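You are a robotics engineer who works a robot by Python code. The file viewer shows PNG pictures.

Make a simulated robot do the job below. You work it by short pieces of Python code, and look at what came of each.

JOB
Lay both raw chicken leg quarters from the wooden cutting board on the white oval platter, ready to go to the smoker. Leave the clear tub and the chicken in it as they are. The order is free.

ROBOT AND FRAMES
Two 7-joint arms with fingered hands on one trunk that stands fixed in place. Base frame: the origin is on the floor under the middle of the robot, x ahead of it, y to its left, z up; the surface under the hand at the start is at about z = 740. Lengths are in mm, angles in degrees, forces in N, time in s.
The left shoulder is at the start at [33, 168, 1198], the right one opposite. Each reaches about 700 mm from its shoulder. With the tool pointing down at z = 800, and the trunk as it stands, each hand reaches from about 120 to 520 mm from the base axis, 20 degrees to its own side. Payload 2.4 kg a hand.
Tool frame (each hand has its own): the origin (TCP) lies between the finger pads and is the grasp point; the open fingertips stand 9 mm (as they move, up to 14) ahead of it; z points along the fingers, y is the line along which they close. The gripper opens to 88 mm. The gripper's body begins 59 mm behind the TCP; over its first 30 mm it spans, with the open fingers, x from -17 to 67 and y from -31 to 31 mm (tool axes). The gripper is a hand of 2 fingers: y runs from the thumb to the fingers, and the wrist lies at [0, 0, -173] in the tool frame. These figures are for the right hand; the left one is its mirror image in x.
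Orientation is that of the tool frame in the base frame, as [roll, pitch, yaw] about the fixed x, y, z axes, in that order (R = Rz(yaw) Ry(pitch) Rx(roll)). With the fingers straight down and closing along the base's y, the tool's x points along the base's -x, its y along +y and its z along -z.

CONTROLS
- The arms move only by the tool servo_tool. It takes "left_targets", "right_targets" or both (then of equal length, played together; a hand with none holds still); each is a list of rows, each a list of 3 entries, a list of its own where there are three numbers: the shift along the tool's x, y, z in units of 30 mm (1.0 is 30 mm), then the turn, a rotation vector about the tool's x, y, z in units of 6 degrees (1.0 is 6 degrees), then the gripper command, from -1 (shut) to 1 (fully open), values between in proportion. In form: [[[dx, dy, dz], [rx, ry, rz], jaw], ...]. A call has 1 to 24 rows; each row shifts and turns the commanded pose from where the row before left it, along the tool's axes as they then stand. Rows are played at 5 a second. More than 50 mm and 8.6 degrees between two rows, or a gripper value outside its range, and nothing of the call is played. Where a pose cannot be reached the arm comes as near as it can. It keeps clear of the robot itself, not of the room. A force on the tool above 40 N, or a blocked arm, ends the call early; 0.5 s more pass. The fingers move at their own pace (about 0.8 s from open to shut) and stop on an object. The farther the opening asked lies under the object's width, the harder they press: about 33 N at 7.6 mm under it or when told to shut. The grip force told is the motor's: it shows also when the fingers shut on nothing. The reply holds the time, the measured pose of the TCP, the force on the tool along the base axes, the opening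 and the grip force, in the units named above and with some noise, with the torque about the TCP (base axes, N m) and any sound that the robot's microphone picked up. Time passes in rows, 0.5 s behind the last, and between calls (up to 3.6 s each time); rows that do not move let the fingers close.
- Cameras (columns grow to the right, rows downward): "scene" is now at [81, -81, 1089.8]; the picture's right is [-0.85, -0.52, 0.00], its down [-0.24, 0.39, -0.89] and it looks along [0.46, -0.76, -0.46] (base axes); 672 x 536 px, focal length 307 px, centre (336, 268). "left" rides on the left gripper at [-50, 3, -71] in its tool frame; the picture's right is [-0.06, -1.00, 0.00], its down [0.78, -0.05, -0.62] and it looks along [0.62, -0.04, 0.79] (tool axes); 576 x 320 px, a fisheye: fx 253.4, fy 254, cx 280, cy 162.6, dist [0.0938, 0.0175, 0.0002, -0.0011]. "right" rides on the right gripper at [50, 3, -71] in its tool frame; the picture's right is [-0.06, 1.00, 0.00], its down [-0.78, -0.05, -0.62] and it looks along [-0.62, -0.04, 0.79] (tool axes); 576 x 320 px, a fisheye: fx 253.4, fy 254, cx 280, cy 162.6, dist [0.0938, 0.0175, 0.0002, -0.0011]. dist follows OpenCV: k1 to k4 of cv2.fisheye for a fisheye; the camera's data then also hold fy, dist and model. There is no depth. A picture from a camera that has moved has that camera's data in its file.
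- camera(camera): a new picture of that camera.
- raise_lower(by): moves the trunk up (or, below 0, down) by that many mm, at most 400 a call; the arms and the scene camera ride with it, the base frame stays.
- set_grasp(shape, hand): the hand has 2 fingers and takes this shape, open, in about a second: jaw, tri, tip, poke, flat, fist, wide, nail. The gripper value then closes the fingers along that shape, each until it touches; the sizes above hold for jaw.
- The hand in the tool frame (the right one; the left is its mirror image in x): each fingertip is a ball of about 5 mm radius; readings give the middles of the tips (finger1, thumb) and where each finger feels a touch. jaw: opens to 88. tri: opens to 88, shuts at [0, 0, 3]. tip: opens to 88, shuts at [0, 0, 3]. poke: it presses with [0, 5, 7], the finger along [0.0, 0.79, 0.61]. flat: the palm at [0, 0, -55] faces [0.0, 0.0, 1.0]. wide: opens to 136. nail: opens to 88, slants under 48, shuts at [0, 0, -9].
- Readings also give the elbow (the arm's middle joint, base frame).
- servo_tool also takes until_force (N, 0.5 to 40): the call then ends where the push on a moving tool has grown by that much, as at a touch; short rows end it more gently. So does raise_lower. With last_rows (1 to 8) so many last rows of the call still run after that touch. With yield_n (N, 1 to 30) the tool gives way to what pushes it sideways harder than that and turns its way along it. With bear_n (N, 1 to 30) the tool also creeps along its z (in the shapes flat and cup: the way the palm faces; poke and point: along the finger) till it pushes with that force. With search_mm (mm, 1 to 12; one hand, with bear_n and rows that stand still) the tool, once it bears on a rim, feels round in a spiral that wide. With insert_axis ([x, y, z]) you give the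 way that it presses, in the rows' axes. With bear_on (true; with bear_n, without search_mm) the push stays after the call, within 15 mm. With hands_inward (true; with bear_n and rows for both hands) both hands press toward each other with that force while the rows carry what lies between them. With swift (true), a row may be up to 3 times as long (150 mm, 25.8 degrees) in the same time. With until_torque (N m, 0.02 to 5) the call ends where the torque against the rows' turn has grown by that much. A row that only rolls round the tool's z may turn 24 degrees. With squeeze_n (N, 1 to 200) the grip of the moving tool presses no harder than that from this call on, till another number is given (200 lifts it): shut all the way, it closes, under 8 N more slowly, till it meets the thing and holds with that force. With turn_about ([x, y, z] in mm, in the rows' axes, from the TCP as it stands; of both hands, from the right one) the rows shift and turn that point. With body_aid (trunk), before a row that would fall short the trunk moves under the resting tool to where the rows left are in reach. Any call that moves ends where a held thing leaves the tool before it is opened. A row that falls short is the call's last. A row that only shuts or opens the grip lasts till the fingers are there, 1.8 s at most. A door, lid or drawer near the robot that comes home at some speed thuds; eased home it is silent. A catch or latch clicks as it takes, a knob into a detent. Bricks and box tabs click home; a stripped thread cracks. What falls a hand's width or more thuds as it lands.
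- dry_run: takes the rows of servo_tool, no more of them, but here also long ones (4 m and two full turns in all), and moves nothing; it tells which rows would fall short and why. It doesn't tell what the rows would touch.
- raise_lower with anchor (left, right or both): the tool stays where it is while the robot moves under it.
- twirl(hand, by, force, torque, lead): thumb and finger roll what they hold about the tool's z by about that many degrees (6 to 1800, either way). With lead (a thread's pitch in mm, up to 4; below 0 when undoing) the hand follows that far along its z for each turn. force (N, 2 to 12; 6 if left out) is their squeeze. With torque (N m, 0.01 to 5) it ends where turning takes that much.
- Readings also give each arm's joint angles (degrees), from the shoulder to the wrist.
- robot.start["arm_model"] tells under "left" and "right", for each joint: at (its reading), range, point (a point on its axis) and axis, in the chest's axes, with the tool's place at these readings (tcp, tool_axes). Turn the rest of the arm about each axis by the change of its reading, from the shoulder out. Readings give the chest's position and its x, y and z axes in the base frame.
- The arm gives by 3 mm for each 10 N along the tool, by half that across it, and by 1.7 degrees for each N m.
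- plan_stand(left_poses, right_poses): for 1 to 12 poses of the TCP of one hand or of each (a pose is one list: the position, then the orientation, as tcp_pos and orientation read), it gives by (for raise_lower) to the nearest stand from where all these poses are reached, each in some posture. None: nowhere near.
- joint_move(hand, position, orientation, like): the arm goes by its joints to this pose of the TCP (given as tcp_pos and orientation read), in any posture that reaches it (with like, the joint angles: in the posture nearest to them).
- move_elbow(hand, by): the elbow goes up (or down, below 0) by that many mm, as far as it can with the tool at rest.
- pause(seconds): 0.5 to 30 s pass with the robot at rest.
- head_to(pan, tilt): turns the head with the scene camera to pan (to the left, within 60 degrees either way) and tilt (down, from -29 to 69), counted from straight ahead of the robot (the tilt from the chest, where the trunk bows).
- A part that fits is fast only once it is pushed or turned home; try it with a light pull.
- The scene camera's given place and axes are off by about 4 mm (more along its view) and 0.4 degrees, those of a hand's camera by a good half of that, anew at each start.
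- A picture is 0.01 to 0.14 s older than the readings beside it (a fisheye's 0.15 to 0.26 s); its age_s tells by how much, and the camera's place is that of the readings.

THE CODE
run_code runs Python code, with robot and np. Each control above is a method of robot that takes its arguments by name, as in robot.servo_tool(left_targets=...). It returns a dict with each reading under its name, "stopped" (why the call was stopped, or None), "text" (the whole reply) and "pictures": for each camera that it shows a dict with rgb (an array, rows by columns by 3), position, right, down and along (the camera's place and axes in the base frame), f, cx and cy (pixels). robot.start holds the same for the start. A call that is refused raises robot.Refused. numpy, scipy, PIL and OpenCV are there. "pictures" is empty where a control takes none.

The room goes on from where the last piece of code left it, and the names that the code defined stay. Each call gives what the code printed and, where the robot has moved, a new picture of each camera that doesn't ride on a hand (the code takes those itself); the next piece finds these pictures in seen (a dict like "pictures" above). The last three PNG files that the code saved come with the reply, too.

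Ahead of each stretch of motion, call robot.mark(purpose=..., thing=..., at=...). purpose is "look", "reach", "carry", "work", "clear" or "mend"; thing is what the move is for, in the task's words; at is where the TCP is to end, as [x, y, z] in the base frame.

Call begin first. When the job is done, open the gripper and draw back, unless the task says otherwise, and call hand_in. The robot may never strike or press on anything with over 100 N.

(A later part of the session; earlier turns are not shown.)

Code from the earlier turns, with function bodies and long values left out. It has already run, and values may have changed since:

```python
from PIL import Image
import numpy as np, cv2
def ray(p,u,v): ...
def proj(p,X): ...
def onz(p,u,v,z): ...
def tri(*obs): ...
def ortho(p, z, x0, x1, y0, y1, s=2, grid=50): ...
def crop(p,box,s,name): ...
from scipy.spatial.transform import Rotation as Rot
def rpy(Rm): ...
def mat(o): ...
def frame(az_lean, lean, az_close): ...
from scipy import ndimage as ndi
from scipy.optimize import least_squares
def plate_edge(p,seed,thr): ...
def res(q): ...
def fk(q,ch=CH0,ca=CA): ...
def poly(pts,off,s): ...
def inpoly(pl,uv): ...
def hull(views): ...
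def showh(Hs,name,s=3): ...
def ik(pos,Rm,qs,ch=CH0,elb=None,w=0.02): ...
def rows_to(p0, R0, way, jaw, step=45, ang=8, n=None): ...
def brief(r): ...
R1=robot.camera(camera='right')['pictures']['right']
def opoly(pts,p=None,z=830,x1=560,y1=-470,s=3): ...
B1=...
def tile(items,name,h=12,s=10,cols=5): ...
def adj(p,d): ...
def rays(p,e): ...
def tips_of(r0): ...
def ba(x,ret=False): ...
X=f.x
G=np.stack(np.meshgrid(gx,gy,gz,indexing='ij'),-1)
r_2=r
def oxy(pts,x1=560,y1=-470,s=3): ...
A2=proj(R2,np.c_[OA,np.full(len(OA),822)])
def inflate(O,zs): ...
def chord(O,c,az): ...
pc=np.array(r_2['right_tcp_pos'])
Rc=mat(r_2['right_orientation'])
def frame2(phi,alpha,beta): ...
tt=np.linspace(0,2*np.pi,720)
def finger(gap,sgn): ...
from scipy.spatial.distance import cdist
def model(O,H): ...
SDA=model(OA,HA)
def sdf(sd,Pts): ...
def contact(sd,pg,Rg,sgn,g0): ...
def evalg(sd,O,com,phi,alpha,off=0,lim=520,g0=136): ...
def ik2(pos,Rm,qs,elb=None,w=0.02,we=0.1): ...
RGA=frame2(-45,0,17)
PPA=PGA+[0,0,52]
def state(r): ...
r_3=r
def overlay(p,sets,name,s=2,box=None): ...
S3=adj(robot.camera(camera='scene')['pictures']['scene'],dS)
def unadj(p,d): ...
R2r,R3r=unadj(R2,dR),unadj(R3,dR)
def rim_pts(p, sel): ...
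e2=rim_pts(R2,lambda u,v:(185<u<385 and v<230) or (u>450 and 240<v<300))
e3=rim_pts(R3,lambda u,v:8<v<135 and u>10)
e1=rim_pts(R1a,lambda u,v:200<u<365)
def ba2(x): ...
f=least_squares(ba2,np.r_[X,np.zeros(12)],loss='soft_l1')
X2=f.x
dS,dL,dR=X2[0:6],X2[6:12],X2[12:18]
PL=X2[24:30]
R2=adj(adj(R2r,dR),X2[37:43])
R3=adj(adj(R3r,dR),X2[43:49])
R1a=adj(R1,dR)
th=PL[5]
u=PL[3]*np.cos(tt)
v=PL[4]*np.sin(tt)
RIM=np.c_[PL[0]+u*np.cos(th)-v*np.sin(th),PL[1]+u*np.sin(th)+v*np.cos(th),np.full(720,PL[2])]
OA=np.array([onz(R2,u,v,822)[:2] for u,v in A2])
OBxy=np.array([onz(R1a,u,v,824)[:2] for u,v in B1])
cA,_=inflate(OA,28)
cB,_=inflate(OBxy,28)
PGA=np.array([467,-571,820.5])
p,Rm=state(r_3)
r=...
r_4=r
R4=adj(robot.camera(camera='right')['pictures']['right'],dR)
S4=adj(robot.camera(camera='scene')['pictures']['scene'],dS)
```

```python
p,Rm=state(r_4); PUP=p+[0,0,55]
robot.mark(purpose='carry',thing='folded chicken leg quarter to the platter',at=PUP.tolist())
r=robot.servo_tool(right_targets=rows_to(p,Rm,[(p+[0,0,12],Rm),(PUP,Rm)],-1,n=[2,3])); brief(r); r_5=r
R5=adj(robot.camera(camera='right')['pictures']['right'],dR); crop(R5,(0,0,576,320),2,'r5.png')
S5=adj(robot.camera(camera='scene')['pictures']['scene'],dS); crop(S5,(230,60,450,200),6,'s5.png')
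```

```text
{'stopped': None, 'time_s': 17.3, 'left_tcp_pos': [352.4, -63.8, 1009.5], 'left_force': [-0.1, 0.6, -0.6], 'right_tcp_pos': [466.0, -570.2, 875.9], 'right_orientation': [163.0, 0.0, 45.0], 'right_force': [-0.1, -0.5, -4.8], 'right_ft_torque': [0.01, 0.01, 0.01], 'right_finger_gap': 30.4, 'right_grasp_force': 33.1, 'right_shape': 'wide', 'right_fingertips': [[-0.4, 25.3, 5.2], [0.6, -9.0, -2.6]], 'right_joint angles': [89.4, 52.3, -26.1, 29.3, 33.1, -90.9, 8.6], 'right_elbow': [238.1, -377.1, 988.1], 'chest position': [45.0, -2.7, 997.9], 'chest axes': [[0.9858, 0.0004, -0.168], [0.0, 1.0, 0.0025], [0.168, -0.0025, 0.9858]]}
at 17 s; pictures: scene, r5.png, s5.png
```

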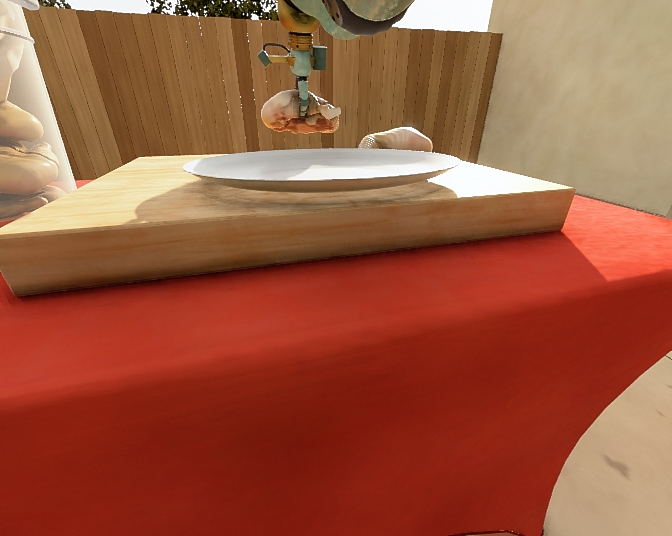

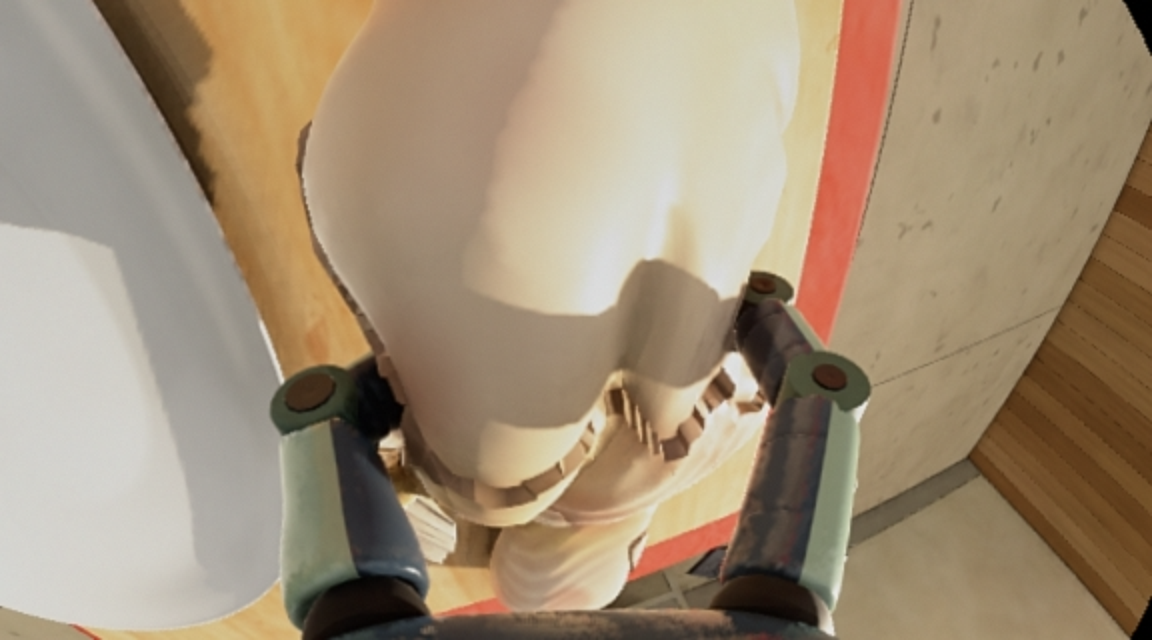

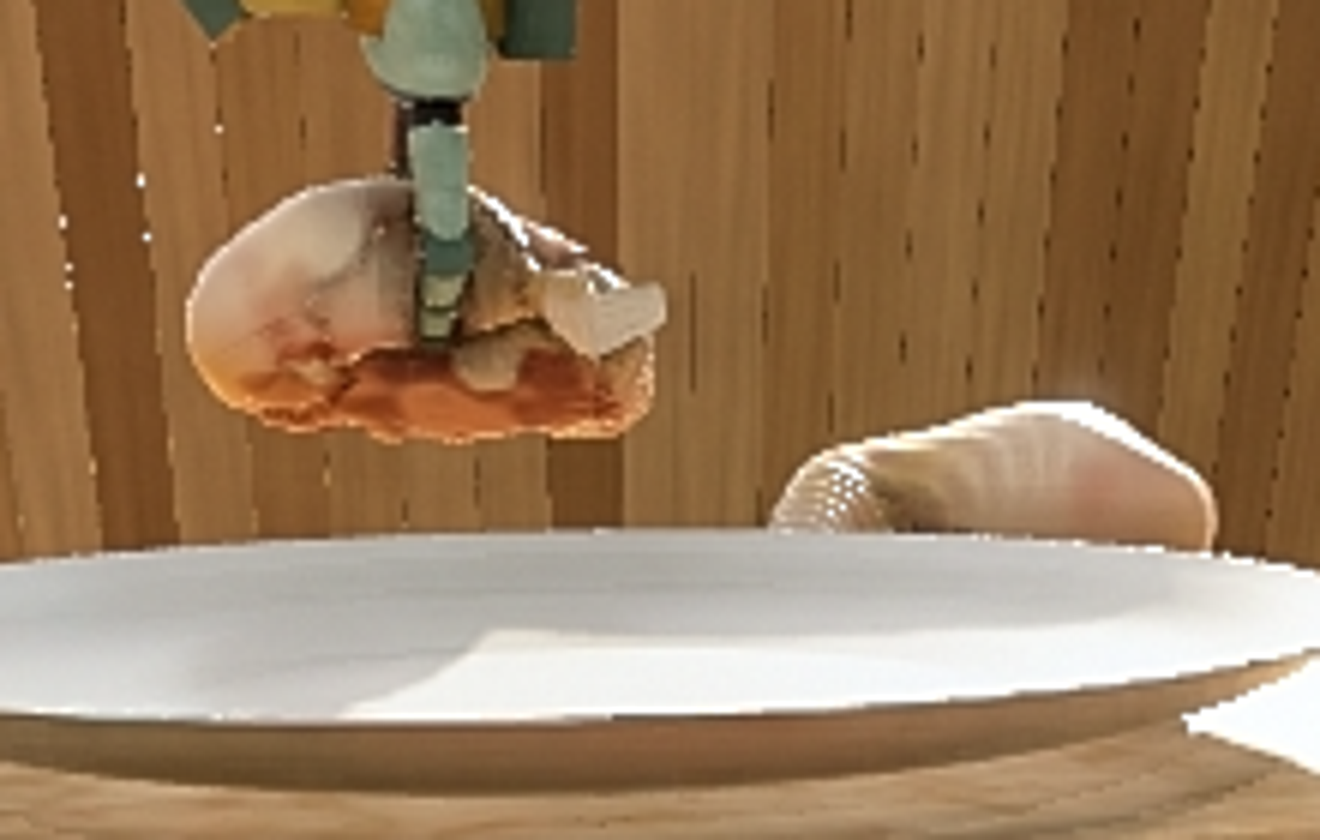

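```python
def h2(uv): return (uv[0]/2-.25,uv[1]/2-.25)
F2=[(564,272),(548,221),(572,185),(561,106),(607,68)]; F3=[(372,250),(437,213),(500,248),(590,217),(650,267)]; F4=[(385,420),(487,358),(600,418),(722,375),(780,422)]
FX=[]
for a,b,c in zip(F2,F3,F4):
    x,e=tri((R2,*h2(a)),(R3,*h2(b)),(R4,*h2(c))); print(x,e); FX.append(x)
FX=np.array(FX+[X2[30:33]])
F5=np.array([h2(k) for k in [(500,497),(620,385),(680,450),(730,378),(757,402),(430,528)]])
c0=np.r_[cA,822]
def rp(x):
    Y=(FX-c0)@Rot.from_rotvec(x[3:]).as_matrix().T+x[:3]
    return np.r_[((proj(R5,Y)-F5)/np.array([6,3,3,3,6,6])[:,None]).ravel(),(proj(S5,Y[-1])-[331,112])/1.]
f=least_squares(rp,np.r_[c0+[0,0,60],0.4,0.4,0],loss='soft_l1'); print(f.x[:3].round(1),np.degrees(f.x[3:]).round(1),np.degrees(np.linalg.norm(f.x[3:])),f.fun.round(1))
RA5=Rot.from_rotvec(f.x[3:]).as_matrix(); cA5=f.x[:3]
OA5=(np.c_[OA,np.full(len(OA),821)]-c0)@RA5.T+cA5
overlay(S5,[(OA5,(0,0,255)),(tips_of(r_5),(255,255,0))],'s5o.png',s=6,box=(230,60,450,200))
overlay(R5,[(OA5,(0,0,255)),(tips_of(r_5),(255,255,0)),((FX-c0)@RA5.T+cA5,(255,0,0))],'r5o.png')
print(OA5[:,2].min(),tips_of(r_5)); print(r_5['text'])
```

```text
[ 439.2 -547.8  837.2] [1.7, 0.6, 1.1]
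[ 455.  -555.9  835.6] [1.3, 0.3, 1.2]
[ 458.5 -570.1  845.5] [2.4, 0.3, 2.4]
[ 476.2 -583.8  845.5] [0.6, 1.1, 0.6]
[ 475.3 -603.   848.4] [1.1, 0.9, 0.3]
[ 469.7 -588.8  876.4] [ 29.1   7.2 -13.8] 32.970305878433436 [ 2.5 -1.4 -1.2  3.1  0.1 -2.1  2.7  0.2 -0.7  0.1 -3.6 -1.4  0.6 -0.5]
847.7440972494886 [[ 483.90029728 -588.66598271  878.3242194 ]
 [ 459.80085903 -563.15233089  875.75504702]]
time_s: 17.3
left_tcp_pos: [352.4, -63.8, 1009.5]
left_orientation: [179.9, -0.1, 180.0]
left_force: [-0.1, 0.6, -0.6]
left_ft_torque: [0.02, -0.02, 0.03]
left_finger_gap: 88.0
left_grasp_force: 0.1
left_shape: jaw
left_fingertips: [[0.8, 49.5, 3.2], [0.4, -50.1, 2.4]]
left_joint angles: [114.5, 4.7, -67.3, 88.1, -74.6, 113.6, -0.4]
left_elbow: [320.5, 165.6, 1078.0]
right_tcp_pos: [466.0, -570.2, 875.9]
right_orientation: [163.0, 0.0, 45.0]
right_force: [-0.1, -0.5, -4.8]
right_ft_torque: [0.01, 0.01, 0.01]
right_finger_gap: 30.4
right_grasp_force: 33.1
right_shape: wide
right_fingertips: [[-0.4, 25.3, 5.2], [0.6, -9.0, -2.6]]
right_joint angles: [89.4, 52.3, -26.1, 29.3, 33.1, -90.9, 8.6]
right_elbow: [238.1, -377.1, 988.1]
right joints allow a turn about the tool's z of: [170.0, -180.0]
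trunk travel left (down, up): [-228.0, 622.0]
chest position: [45.0, -2.7, 997.9]
chest axes: [[0.9858, 0.0004, -0.168], [0.0, 1.0, 0.0025], [0.168, -0.0025, 0.9858]]
head pan, tilt: [-58.5, 27.0]
at 17 s; pictures: s5o.png, r5o.png
```

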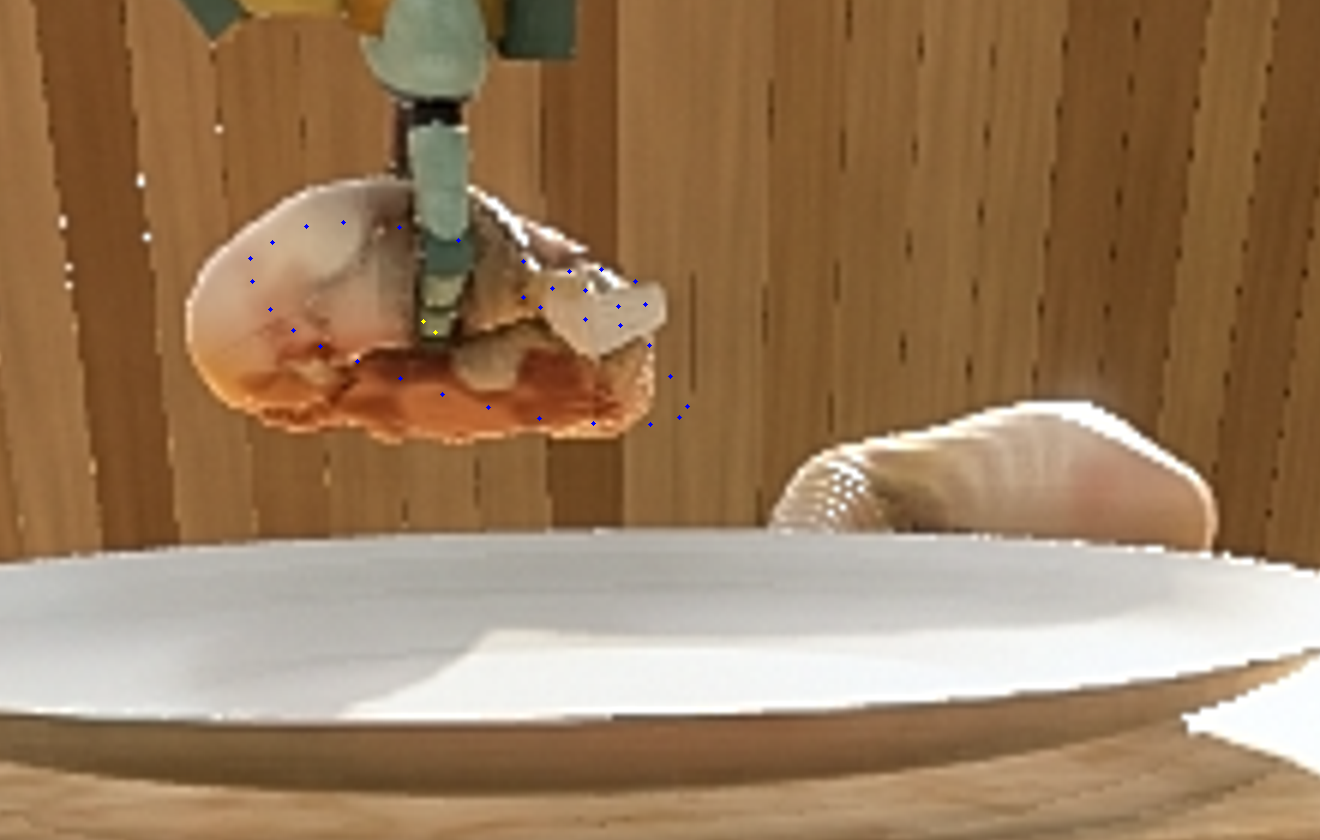

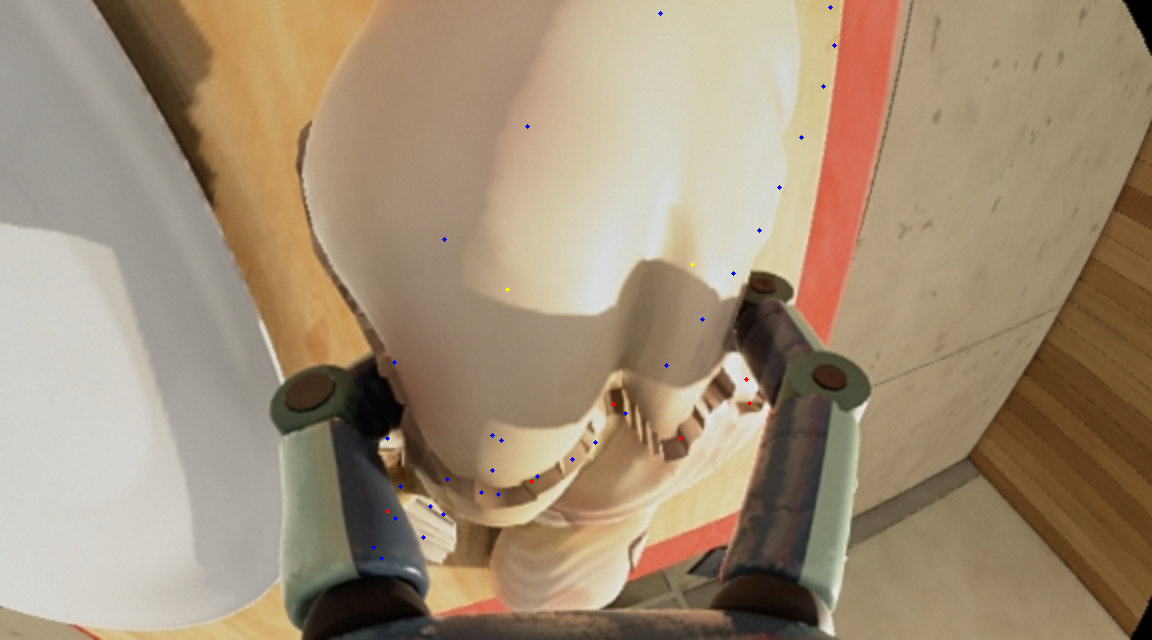

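```python
MA=G[(np.abs(SDA)<1.0)]+[0.8,-1.2,-2.5]; MA=MA[::3]
ext=MA.copy(); ext[:,2]=np.where(ext[:,2]<819,819-(819-ext[:,2])*1.05,ext[:,2]); MA=ext
sil=poly([(186,320),(195,280),(240,225),(300,188),(370,175),(420,180),(480,190),(585,248),(665,288),(667,320),(655,400),(625,436),(560,438),(440,444),(290,438),(225,405),(195,365)],(230,60),6)
D=np.stack([np.cos(np.linspace(0,2*np.pi,16,endpoint=False)),np.sin(np.linspace(0,2*np.pi,16,endpoint=False))],1)
silR=np.array([h2(k) for k in [(305,160),(320,80),(330,280),(795,60),(785,170),(490,527)]]); DR=np.array([[-1,0],[1,0.1]])
def rp(x):
    Rr_=Rot.from_rotvec(x[3:]).as_matrix(); Y=(FX-c0)@Rr_.T+x[:3]; M=(MA-c0)@Rr_.T+x[:3]
    uv=proj(S5,M); u5=proj(R5,M); u5=u5[(u5[:,1]>20)&(u5[:,1]<130)]
    return np.r_[((proj(R5,Y)-F5)/np.array([15,8,8,8,15,10])[:,None]).ravel(),(proj(S5,Y[-1])-[331,112])/2.,((uv@D.T).max(0)-(sil@D.T).max(0))/1.5,(x[:2]-[464,-568])/5,(u5[:,0].min()-152)/8,(u5[:,0].max()-397)/8]
for a0 in (0.3,0.7,1.0):
    f=least_squares(rp,np.r_[464,-570,880,a0*.7,a0*.7,0],loss='soft_l1',diff_step=None,x_scale=[1,1,1,.02,.02,.02]); print(f.cost,f.x[:3].round(1),np.degrees(f.x[3:]).round(1),np.degrees(np.linalg.norm(f.x[3:])))
print(f.fun.round(1))
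RA5=Rot.from_rotvec(f.x[3:]).as_matrix(); cA5=f.x[:3]
OA5=(np.c_[OA,np.full(len(OA),820)]-c0)@RA5.T+cA5; M5=(MA-c0)@RA5.T+cA5
overlay(S5,[(M5[::6],(0,200,0)),(OA5,(0,0,255))],'s5o.png',s=6,box=(230,60,450,200))
overlay(R5,[(M5[::4],(0,200,0)),(OA5,(0,0,255)),(tips_of(r_5),(255,255,0)),((FX-c0)@RA5.T+cA5,(255,0,0))],'r5o.png')
print('lowest',M5[M5[:,2].argmin()],'up axis',RA5[:,2])
```

```text
26.498183008414973 [ 471.9 -578.4  876.9] [23.7 14.8 -2.4] 28.037223391436797
26.498183014361587 [ 471.9 -578.4  876.9] [23.7 14.8 -2.4] 28.037154653262384
26.498183010360805 [ 471.9 -578.4  876.9] [23.7 14.8 -2.4] 28.037159711945243
[-0.1 -0.8 -2.6 -0.5 -0.4 -2.9  1.1 -3.1  0.4 -1.5 -1.   0.4  0.9 -2.2 -1.  -0.2 -0.  -0.1  2.5 -1.4 -2.5 -3.4 -3.  -2.5 -0.7  0.1  0.4  0.3 -0.1 -2.   1.6
 -2.1 -1.2  1.6]
lowest [ 474.57333024 -600.11783581  836.11578612] up axis [ 0.24005468 -0.40218671  0.88352679]
at 17 s; pictures: s5o.png, r5o.png
```

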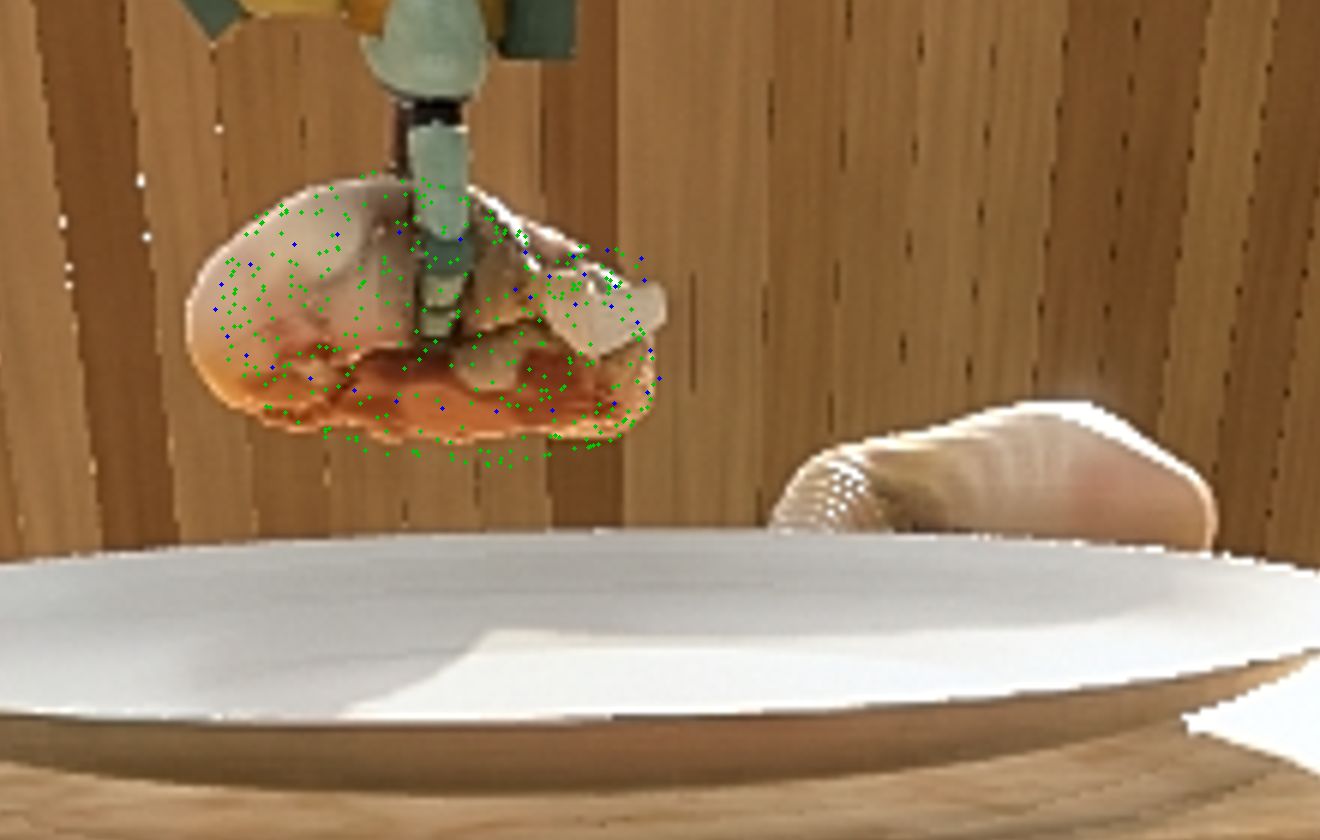

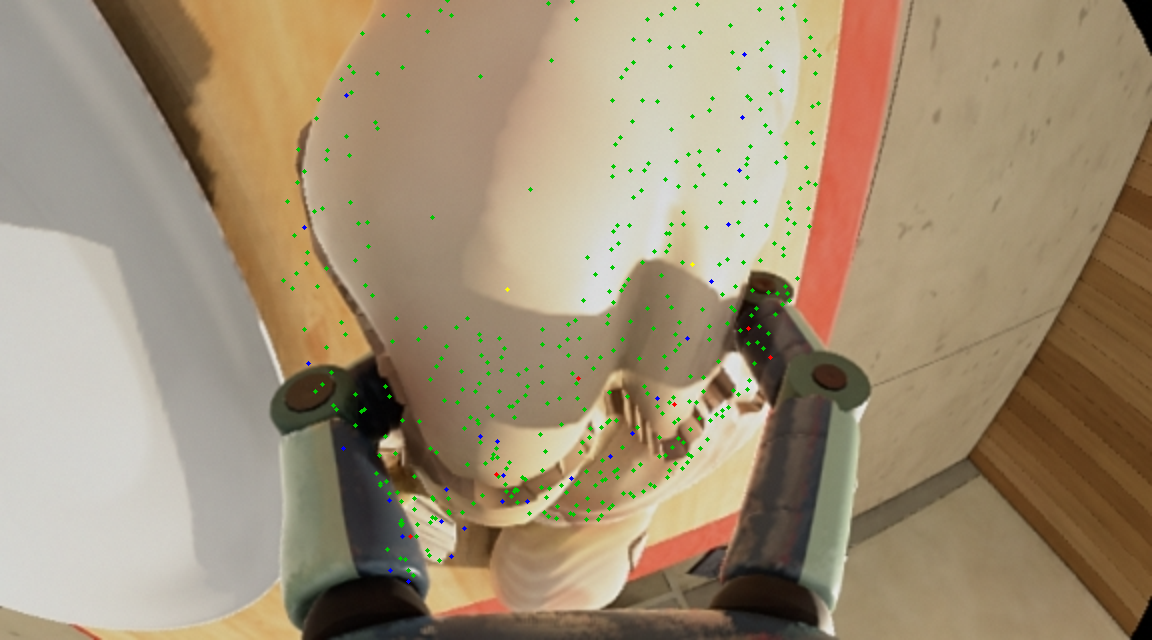

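```python
U=np.array([np.cos(PL[5]),np.sin(PL[5]),0]); V=np.array([np.sin(PL[5]),-np.cos(PL[5]),0]); PC=np.array([PL[0],PL[1],0])
p,Rm=state(r_5)
RPA=frame2(-45,0,32); PTA=PC+U*74-V*4+[0,0,862]; print(PTA)
PM=p+(PTA-p)*0.55; PM[2]=888; RM=frame2(-45,0,25)
rows=rows_to(p,Rm,[(PM,RM),(PTA,RPA)],-1,step=25); print(robot.dry_run(right_targets=rows)['text'])
robot.mark(purpose='carry',thing='folded chicken leg quarter to the platter',at=PTA.tolist())
r=robot.servo_tool(right_targets=rows_to(p,Rm,[(PM,RM)],-1,step=25)); brief(r)
if r['stopped'] is None and r['right_elbow'][2]>915 and r['right_force'][2]<-2.5:
    p,Rm=state(r); r=robot.servo_tool(right_targets=rows_to(p,Rm,[(PTA,RPA)],-1,step=25)); brief(r)
r_6=r
R6=adj(robot.camera(camera='right')['pictures']['right'],dR); crop(R6,(0,0,576,320),2,'r6.png')
S6=adj(robot.camera(camera='scene')['pictures']['scene'],dS); crop(S6,(150,40,480,220),4,'s6.png')
```

```text
[ 370.00063883 -381.1397939   862.        ]
every row is in reach
right fingertips at the last pose, as now bent (base frame): [[388.0, -397.0, 870.0], [365.0, -373.0, 859.0]]
{'stopped': None, 'time_s': 19.5, 'left_tcp_pos': [352.5, -63.7, 1009.5], 'left_force': [0.1, 0.3, -0.1], 'right_tcp_pos': [413.9, -464.7, 888.2], 'right_orientation': [155.4, 0.3, 44.8], 'right_force': [-0.7, 0.0, -3.4], 'right_ft_torque': [0.01, -0.02, 0.0], 'right_finger_gap': 28.2, 'right_grasp_force': 32.8, 'right_shape': 'wide', 'right_fingertips': [[-0.1, 21.5, 2.6], [0.0, -6.4, -3.1]], 'right_joint angles': [43.0, 70.0, -6.7, 96.2, 53.7, -103.3, 46.9], 'right_elbow': [135.2, -420.0, 932.5], 'chest position': [45.0, -2.7, 1001.0], 'chest axes': [[0.9861, 0.0004, -0.1663], [0.0, 1.0, 0.0023], [0.1663, -0.0023, 0.9861]]}
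{'stopped': None, 'time_s': 20.8, 'left_tcp_pos': [352.5, -63.7, 1009.3], 'left_force': [0.0, 0.3, -0.2], 'right_tcp_pos': [369.3, -379.8, 859.8], 'right_orientation': [147.8, -0.4, 44.8], 'right_force': [-0.1, 0.4, -4.2], 'right_ft_torque': [0.0, 0.04, 0.0], 'right_finger_gap': 27.5, 'right_grasp_force': 32.8, 'right_shape': 'wide', 'right_fingertips': [[-0.5, 21.3, 1.8], [0.0, -6.4, -3.1]], 'right_joint angles': [13.3, 74.2, 8.6, 127.6, 51.9, -101.2, 72.5], 'right_elbow': [95.0, -427.5, 927.7], 'chest position': [44.0, -2.1, 998.4], 'chest axes': [[0.9859, 0.0003, -0.1672], [0.0, 1.0, 0.002], [0.1672, -0.002, 0.9859]]}
at 21 s; pictures: scene, r6.png, s6.png
```

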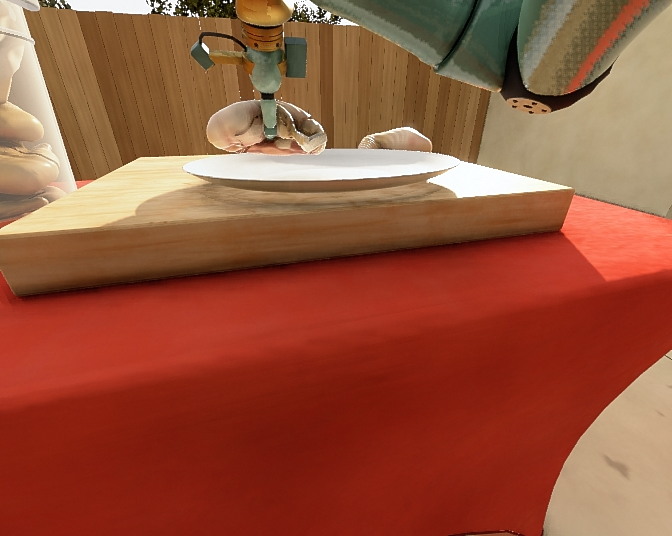

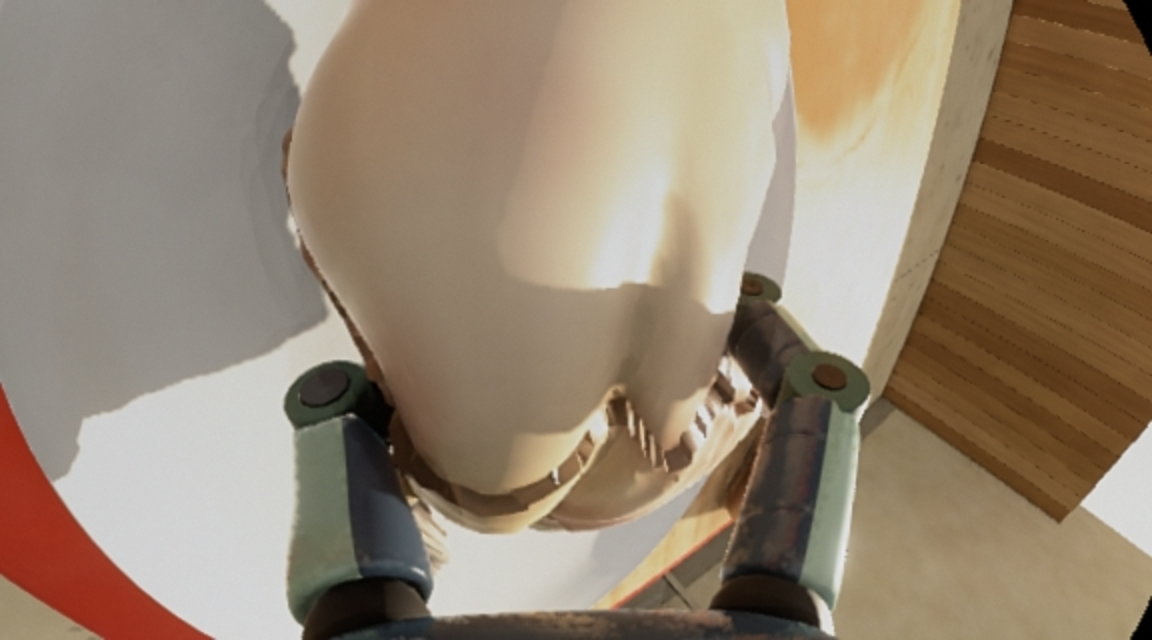

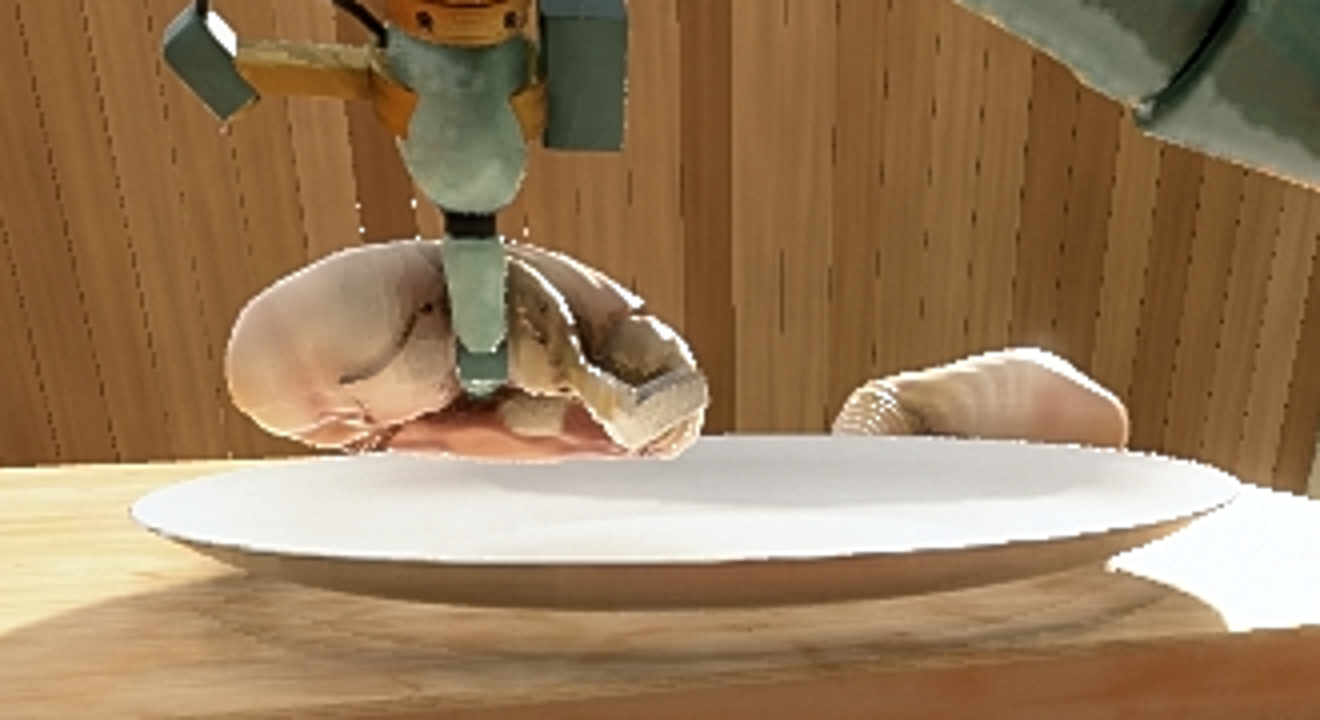

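```python
p,Rm=state(r_6); print('bottom',[onz(S6,150+u/4,40+v/4,830).round() for u,v in ((520,462),(330,450))])
PD=p+U*3+[0,0,-34]
robot.mark(purpose='carry',thing='folded chicken leg quarter onto the platter',at=PD.tolist())
r=robot.servo_tool(right_targets=rows_to(p,Rm,[(PD,Rm)],-1,step=5),until_force=3.5); brief(r); r_7=r
R7=adj(robot.camera(camera='right')['pictures']['right'],dR); crop(R7,(0,0,576,320),2,'r7.png')
S7=adj(robot.camera(camera='scene')['pictures']['scene'],dS); crop(S7,(150,40,480,220),4,'s7.png')
```

```text
bottom [array([ 382., -410.,  830.]), array([ 461., -396.,  830.])]
{'stopped': None, 'time_s': 22.5, 'left_tcp_pos': [352.1, -63.5, 1009.6], 'left_force': [0.6, -0.4, 0.4], 'right_tcp_pos': [373.8, -377.4, 828.0], 'right_orientation': [147.3, -0.4, 44.9], 'right_force': [-1.5, 0.1, -1.7], 'right_ft_torque': [-0.03, 0.0, -0.01], 'right_finger_gap': 26.6, 'right_grasp_force': 33.4, 'right_shape': 'wide', 'right_fingertips': [[-0.5, 21.3, 1.8], [-0.1, -4.6, -3.7]], 'right_joint angles': [9.8, 71.8, 5.6, 126.9, 46.1, -97.2, 73.2], 'right_elbow': [88.1, -428.2, 913.5], 'chest position': [43.6, -1.9, 998.5], 'chest axes': [[0.986, 0.0003, -0.1668], [0.0, 1.0, 0.0018], [0.1668, -0.0018, 0.986]]}
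at 23 s; pictures: scene, r7.png, s7.png
```

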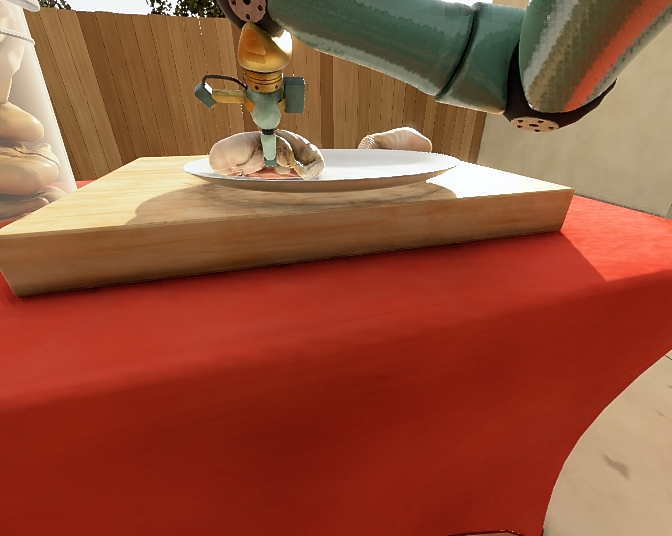

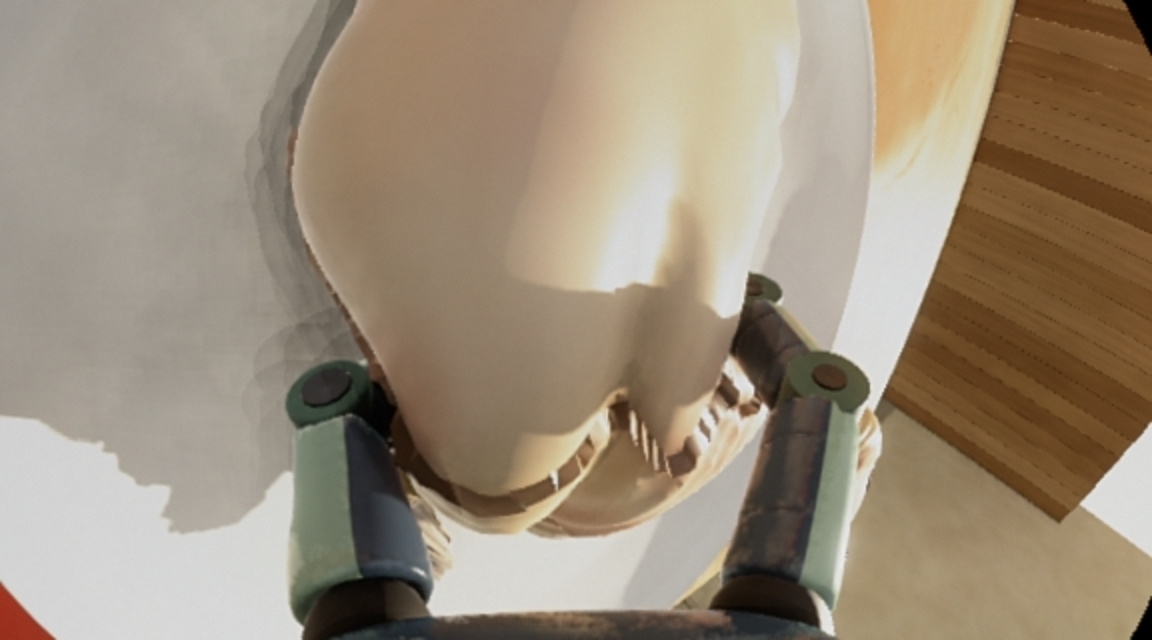

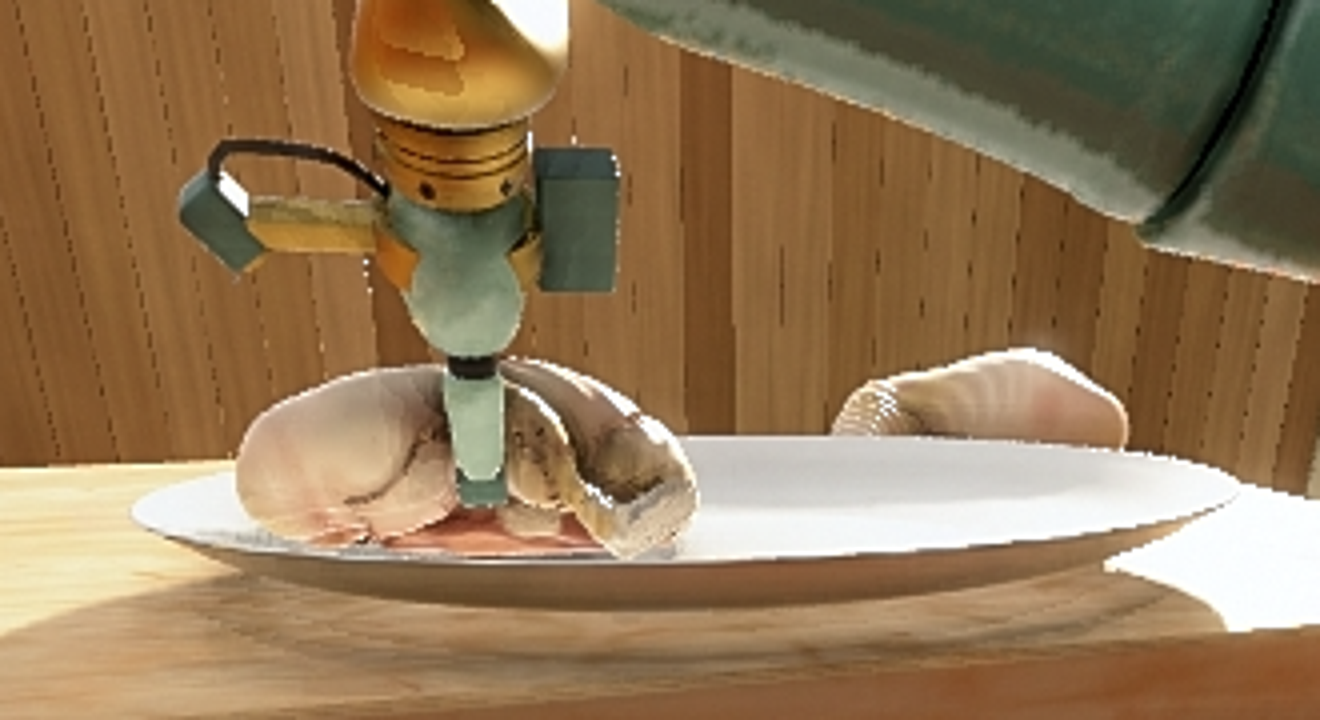

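```python
p,Rm=state(r_7); RO=frame2(-45,0,16); PO=p+[0,0,4]; PU=PO+[0,0,75]
robot.mark(purpose='clear',thing='folded chicken leg quarter on the platter',at=PU.tolist())
rows=rows_to(p,Rm,[(p,frame2(-45,0,30)),(PO,RO)],0,n=[2,4])
for row,g in zip(rows,(38,58,78,98,112,122)): row[2]=2*g/136-1
r=robot.servo_tool(right_targets=rows); brief(r)
crop(robot.camera(camera='right')['pictures']['right'],(0,0,576,320),2,'r8a.png')
if r['stopped'] is None and r['right_finger_gap']>115 and np.linalg.norm(r['right_force'])<2.5:
    p,Rm=state(r); r=robot.servo_tool(right_targets=rows_to(p,Rm,[(PU,RO)],2*122/136-1,step=20)); brief(r)
r_8=r
R8=adj(robot.camera(camera='right')['pictures']['right'],dR); crop(R8,(0,0,576,320),2,'r8.png')
S8=adj(robot.camera(camera='scene')['pictures']['scene'],dS); crop(S8,(150,40,480,220),4,'s8.png')
```

```text
{'stopped': None, 'time_s': 24.2, 'left_tcp_pos': [352.3, -63.6, 1009.5], 'left_force': [0.1, -0.7, -0.5], 'right_tcp_pos': [373.5, -379.3, 830.9], 'right_orientation': [164.1, 0.3, 45.1], 'right_force': [0.3, -0.8, 0.3], 'right_ft_torque': [0.0, -0.02, 0.01], 'right_finger_gap': 122.1, 'right_grasp_force': 0.1, 'right_shape': 'wide', 'right_fingertips': [[0.2, 64.7, -7.2], [0.2, -67.1, -8.8]], 'right_joint angles': [26.6, 72.9, -5.0, 114.8, 64.3, -102.7, 67.1], 'right_elbow': [111.5, -425.7, 923.3], 'chest position': [43.9, -1.9, 998.2], 'chest axes': [[0.9859, 0.0003, -0.1672], [0.0, 1.0, 0.0018], [0.1672, -0.0018, 0.9859]]}
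{'stopped': None, 'time_s': 25.6, 'left_tcp_pos': [352.3, -63.7, 1009.5], 'left_force': [0.1, -0.1, 0.4], 'right_tcp_pos': [372.4, -380.0, 904.9], 'right_orientation': [163.9, -0.1, 45.1], 'right_force': [0.6, 0.7, 0.4], 'right_ft_torque': [-0.03, -0.02, 0.0], 'right_finger_gap': 121.1, 'right_grasp_force': 0.0, 'right_shape': 'wide', 'right_fingertips': [[0.1, 65.8, -6.7], [0.2, -65.5, -7.5]], 'right_joint angles': [52.9, 78.1, -19.9, 112.7, 74.6, -110.0, 67.9], 'right_elbow': [123.8, -432.2, 968.3], 'chest position': [43.9, -1.9, 998.1], 'chest axes': [[0.9859, 0.0003, -0.1673], [0.0, 1.0, 0.0018], [0.1673, -0.0018, 0.9859]]}
at 26 s; pictures: scene, r8a.png, r8.png, s8.png
```

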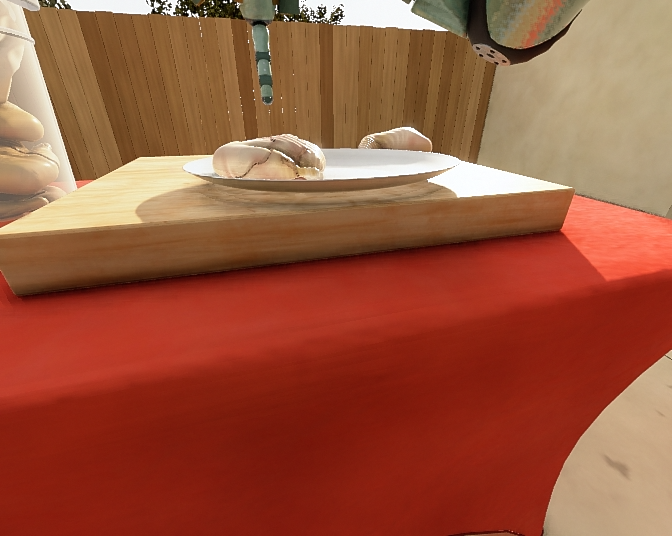

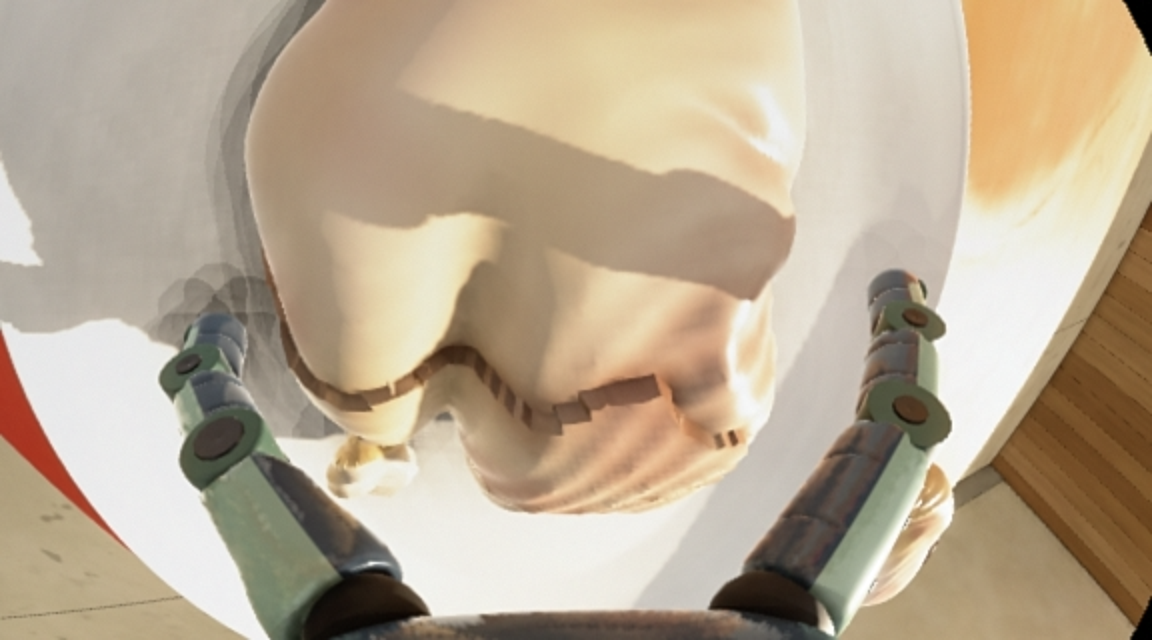

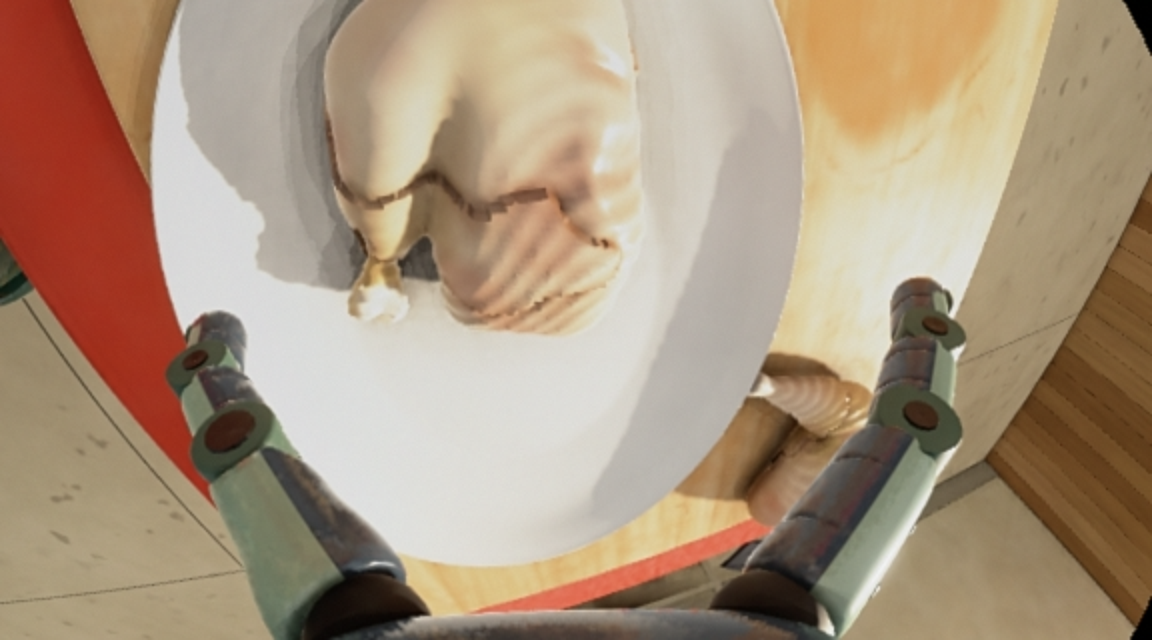

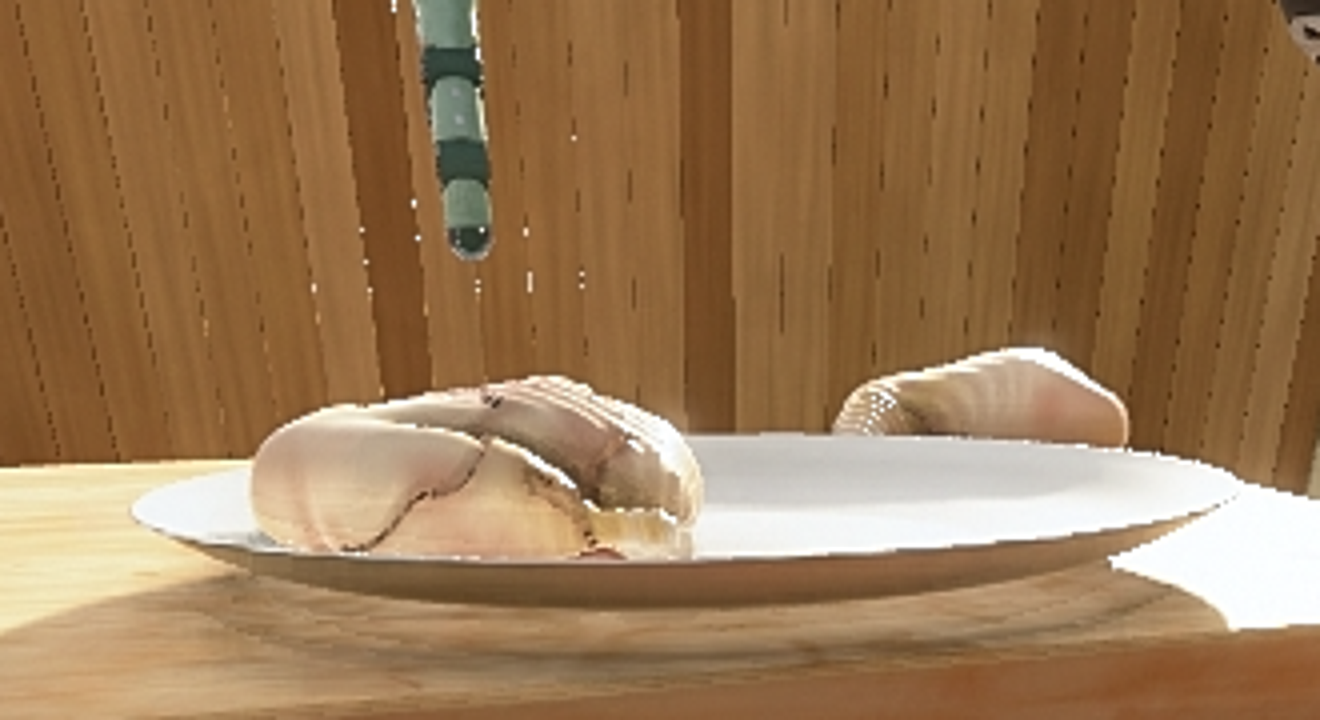

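```python
phi=-64; a_,b_=chord(OBxy,cB,phi); dB=np.array([np.cos(np.radians(phi)),np.sin(np.radians(phi))]); cc=cB+dB*(a_[0]+b_[0])/2; print(cc,a_,b_)
RGB=frame2(phi,0,33); PGB=np.r_[cc-dB*1.5,831.5]; PPB=PGB-50*RGB[:,2]
p,Rm=state(r_8); GB=2*88/136-1
print(robot.dry_run(right_targets=rows_to(p,Rm,[(PPB,RGB),(PGB,RGB)],GB,step=40))['text'])
d=robot.dry_run(right_targets=rows_to(p,Rm,[(PPB,RGB),(PGB,RGB),(PGB+[0,0,60],RGB)],GB,step=40))['text']; print(d)
if d.startswith('every row'):
    robot.mark(purpose='reach',thing='second chicken leg quarter on the cutting board',at=PPB.tolist())
    r=robot.servo_tool(right_targets=rows_to(p,Rm,[(PPB,RGB)],GB,step=36)); brief(r); r_9=r
    R9=adj(robot.camera(camera='right')['pictures']['right'],dR)
    overlay(R9,[(np.c_[OBxy,np.full(len(OBxy),822)],(0,0,255)),(RIM[::6],(0,160,0)),(tips_of(r),(255,255,0)),(PGB+np.array(r['right_fingertips'])@RGB.T,(255,0,0))],'r9.png')
    S9=adj(robot.camera(camera='scene')['pictures']['scene'],dS); crop(S9,(280,60,480,200),6,'s9.png')
```

```text
[ 344.14080813 -712.81544166] (np.float64(-30.03449582022442), np.float64(4.92373271413259)) (np.float64(42.11683252449985), np.float64(9.22046192730488))
every row is in reach
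right fingertips at the last pose, as now bent (base frame): [[366.0, -756.0, 874.0], [317.0, -655.0, 803.0]]
every row is in reach
right fingertips at the last pose, as now bent (base frame): [[366.0, -756.0, 934.0], [317.0, -655.0, 863.0]]
{'stopped': None, 'time_s': 28.4, 'left_tcp_pos': [352.3, -63.6, 1009.5], 'left_force': [0.3, -0.6, -0.1], 'right_tcp_pos': [330.8, -684.9, 874.1], 'right_orientation': [147.4, -0.1, 25.7], 'right_force': [0.0, -0.7, -0.1], 'right_ft_torque': [-0.04, 0.02, -0.03], 'right_finger_gap': 88.1, 'right_grasp_force': 0.0, 'right_shape': 'wide', 'right_fingertips': [[-0.2, 49.2, 3.8], [-0.6, -50.0, 3.9]], 'right_joint angles': [44.7, 85.8, -21.1, 54.2, 62.5, -70.8, 30.9], 'right_elbow': [99.0, -436.0, 987.3], 'chest position': [43.7, -2.4, 998.1], 'chest axes': [[0.9859, 0.0004, -0.1671], [0.0, 1.0, 0.0023], [0.1671, -0.0023, 0.9859]]}
at 28 s; pictures: scene, r9.png, s9.png
```

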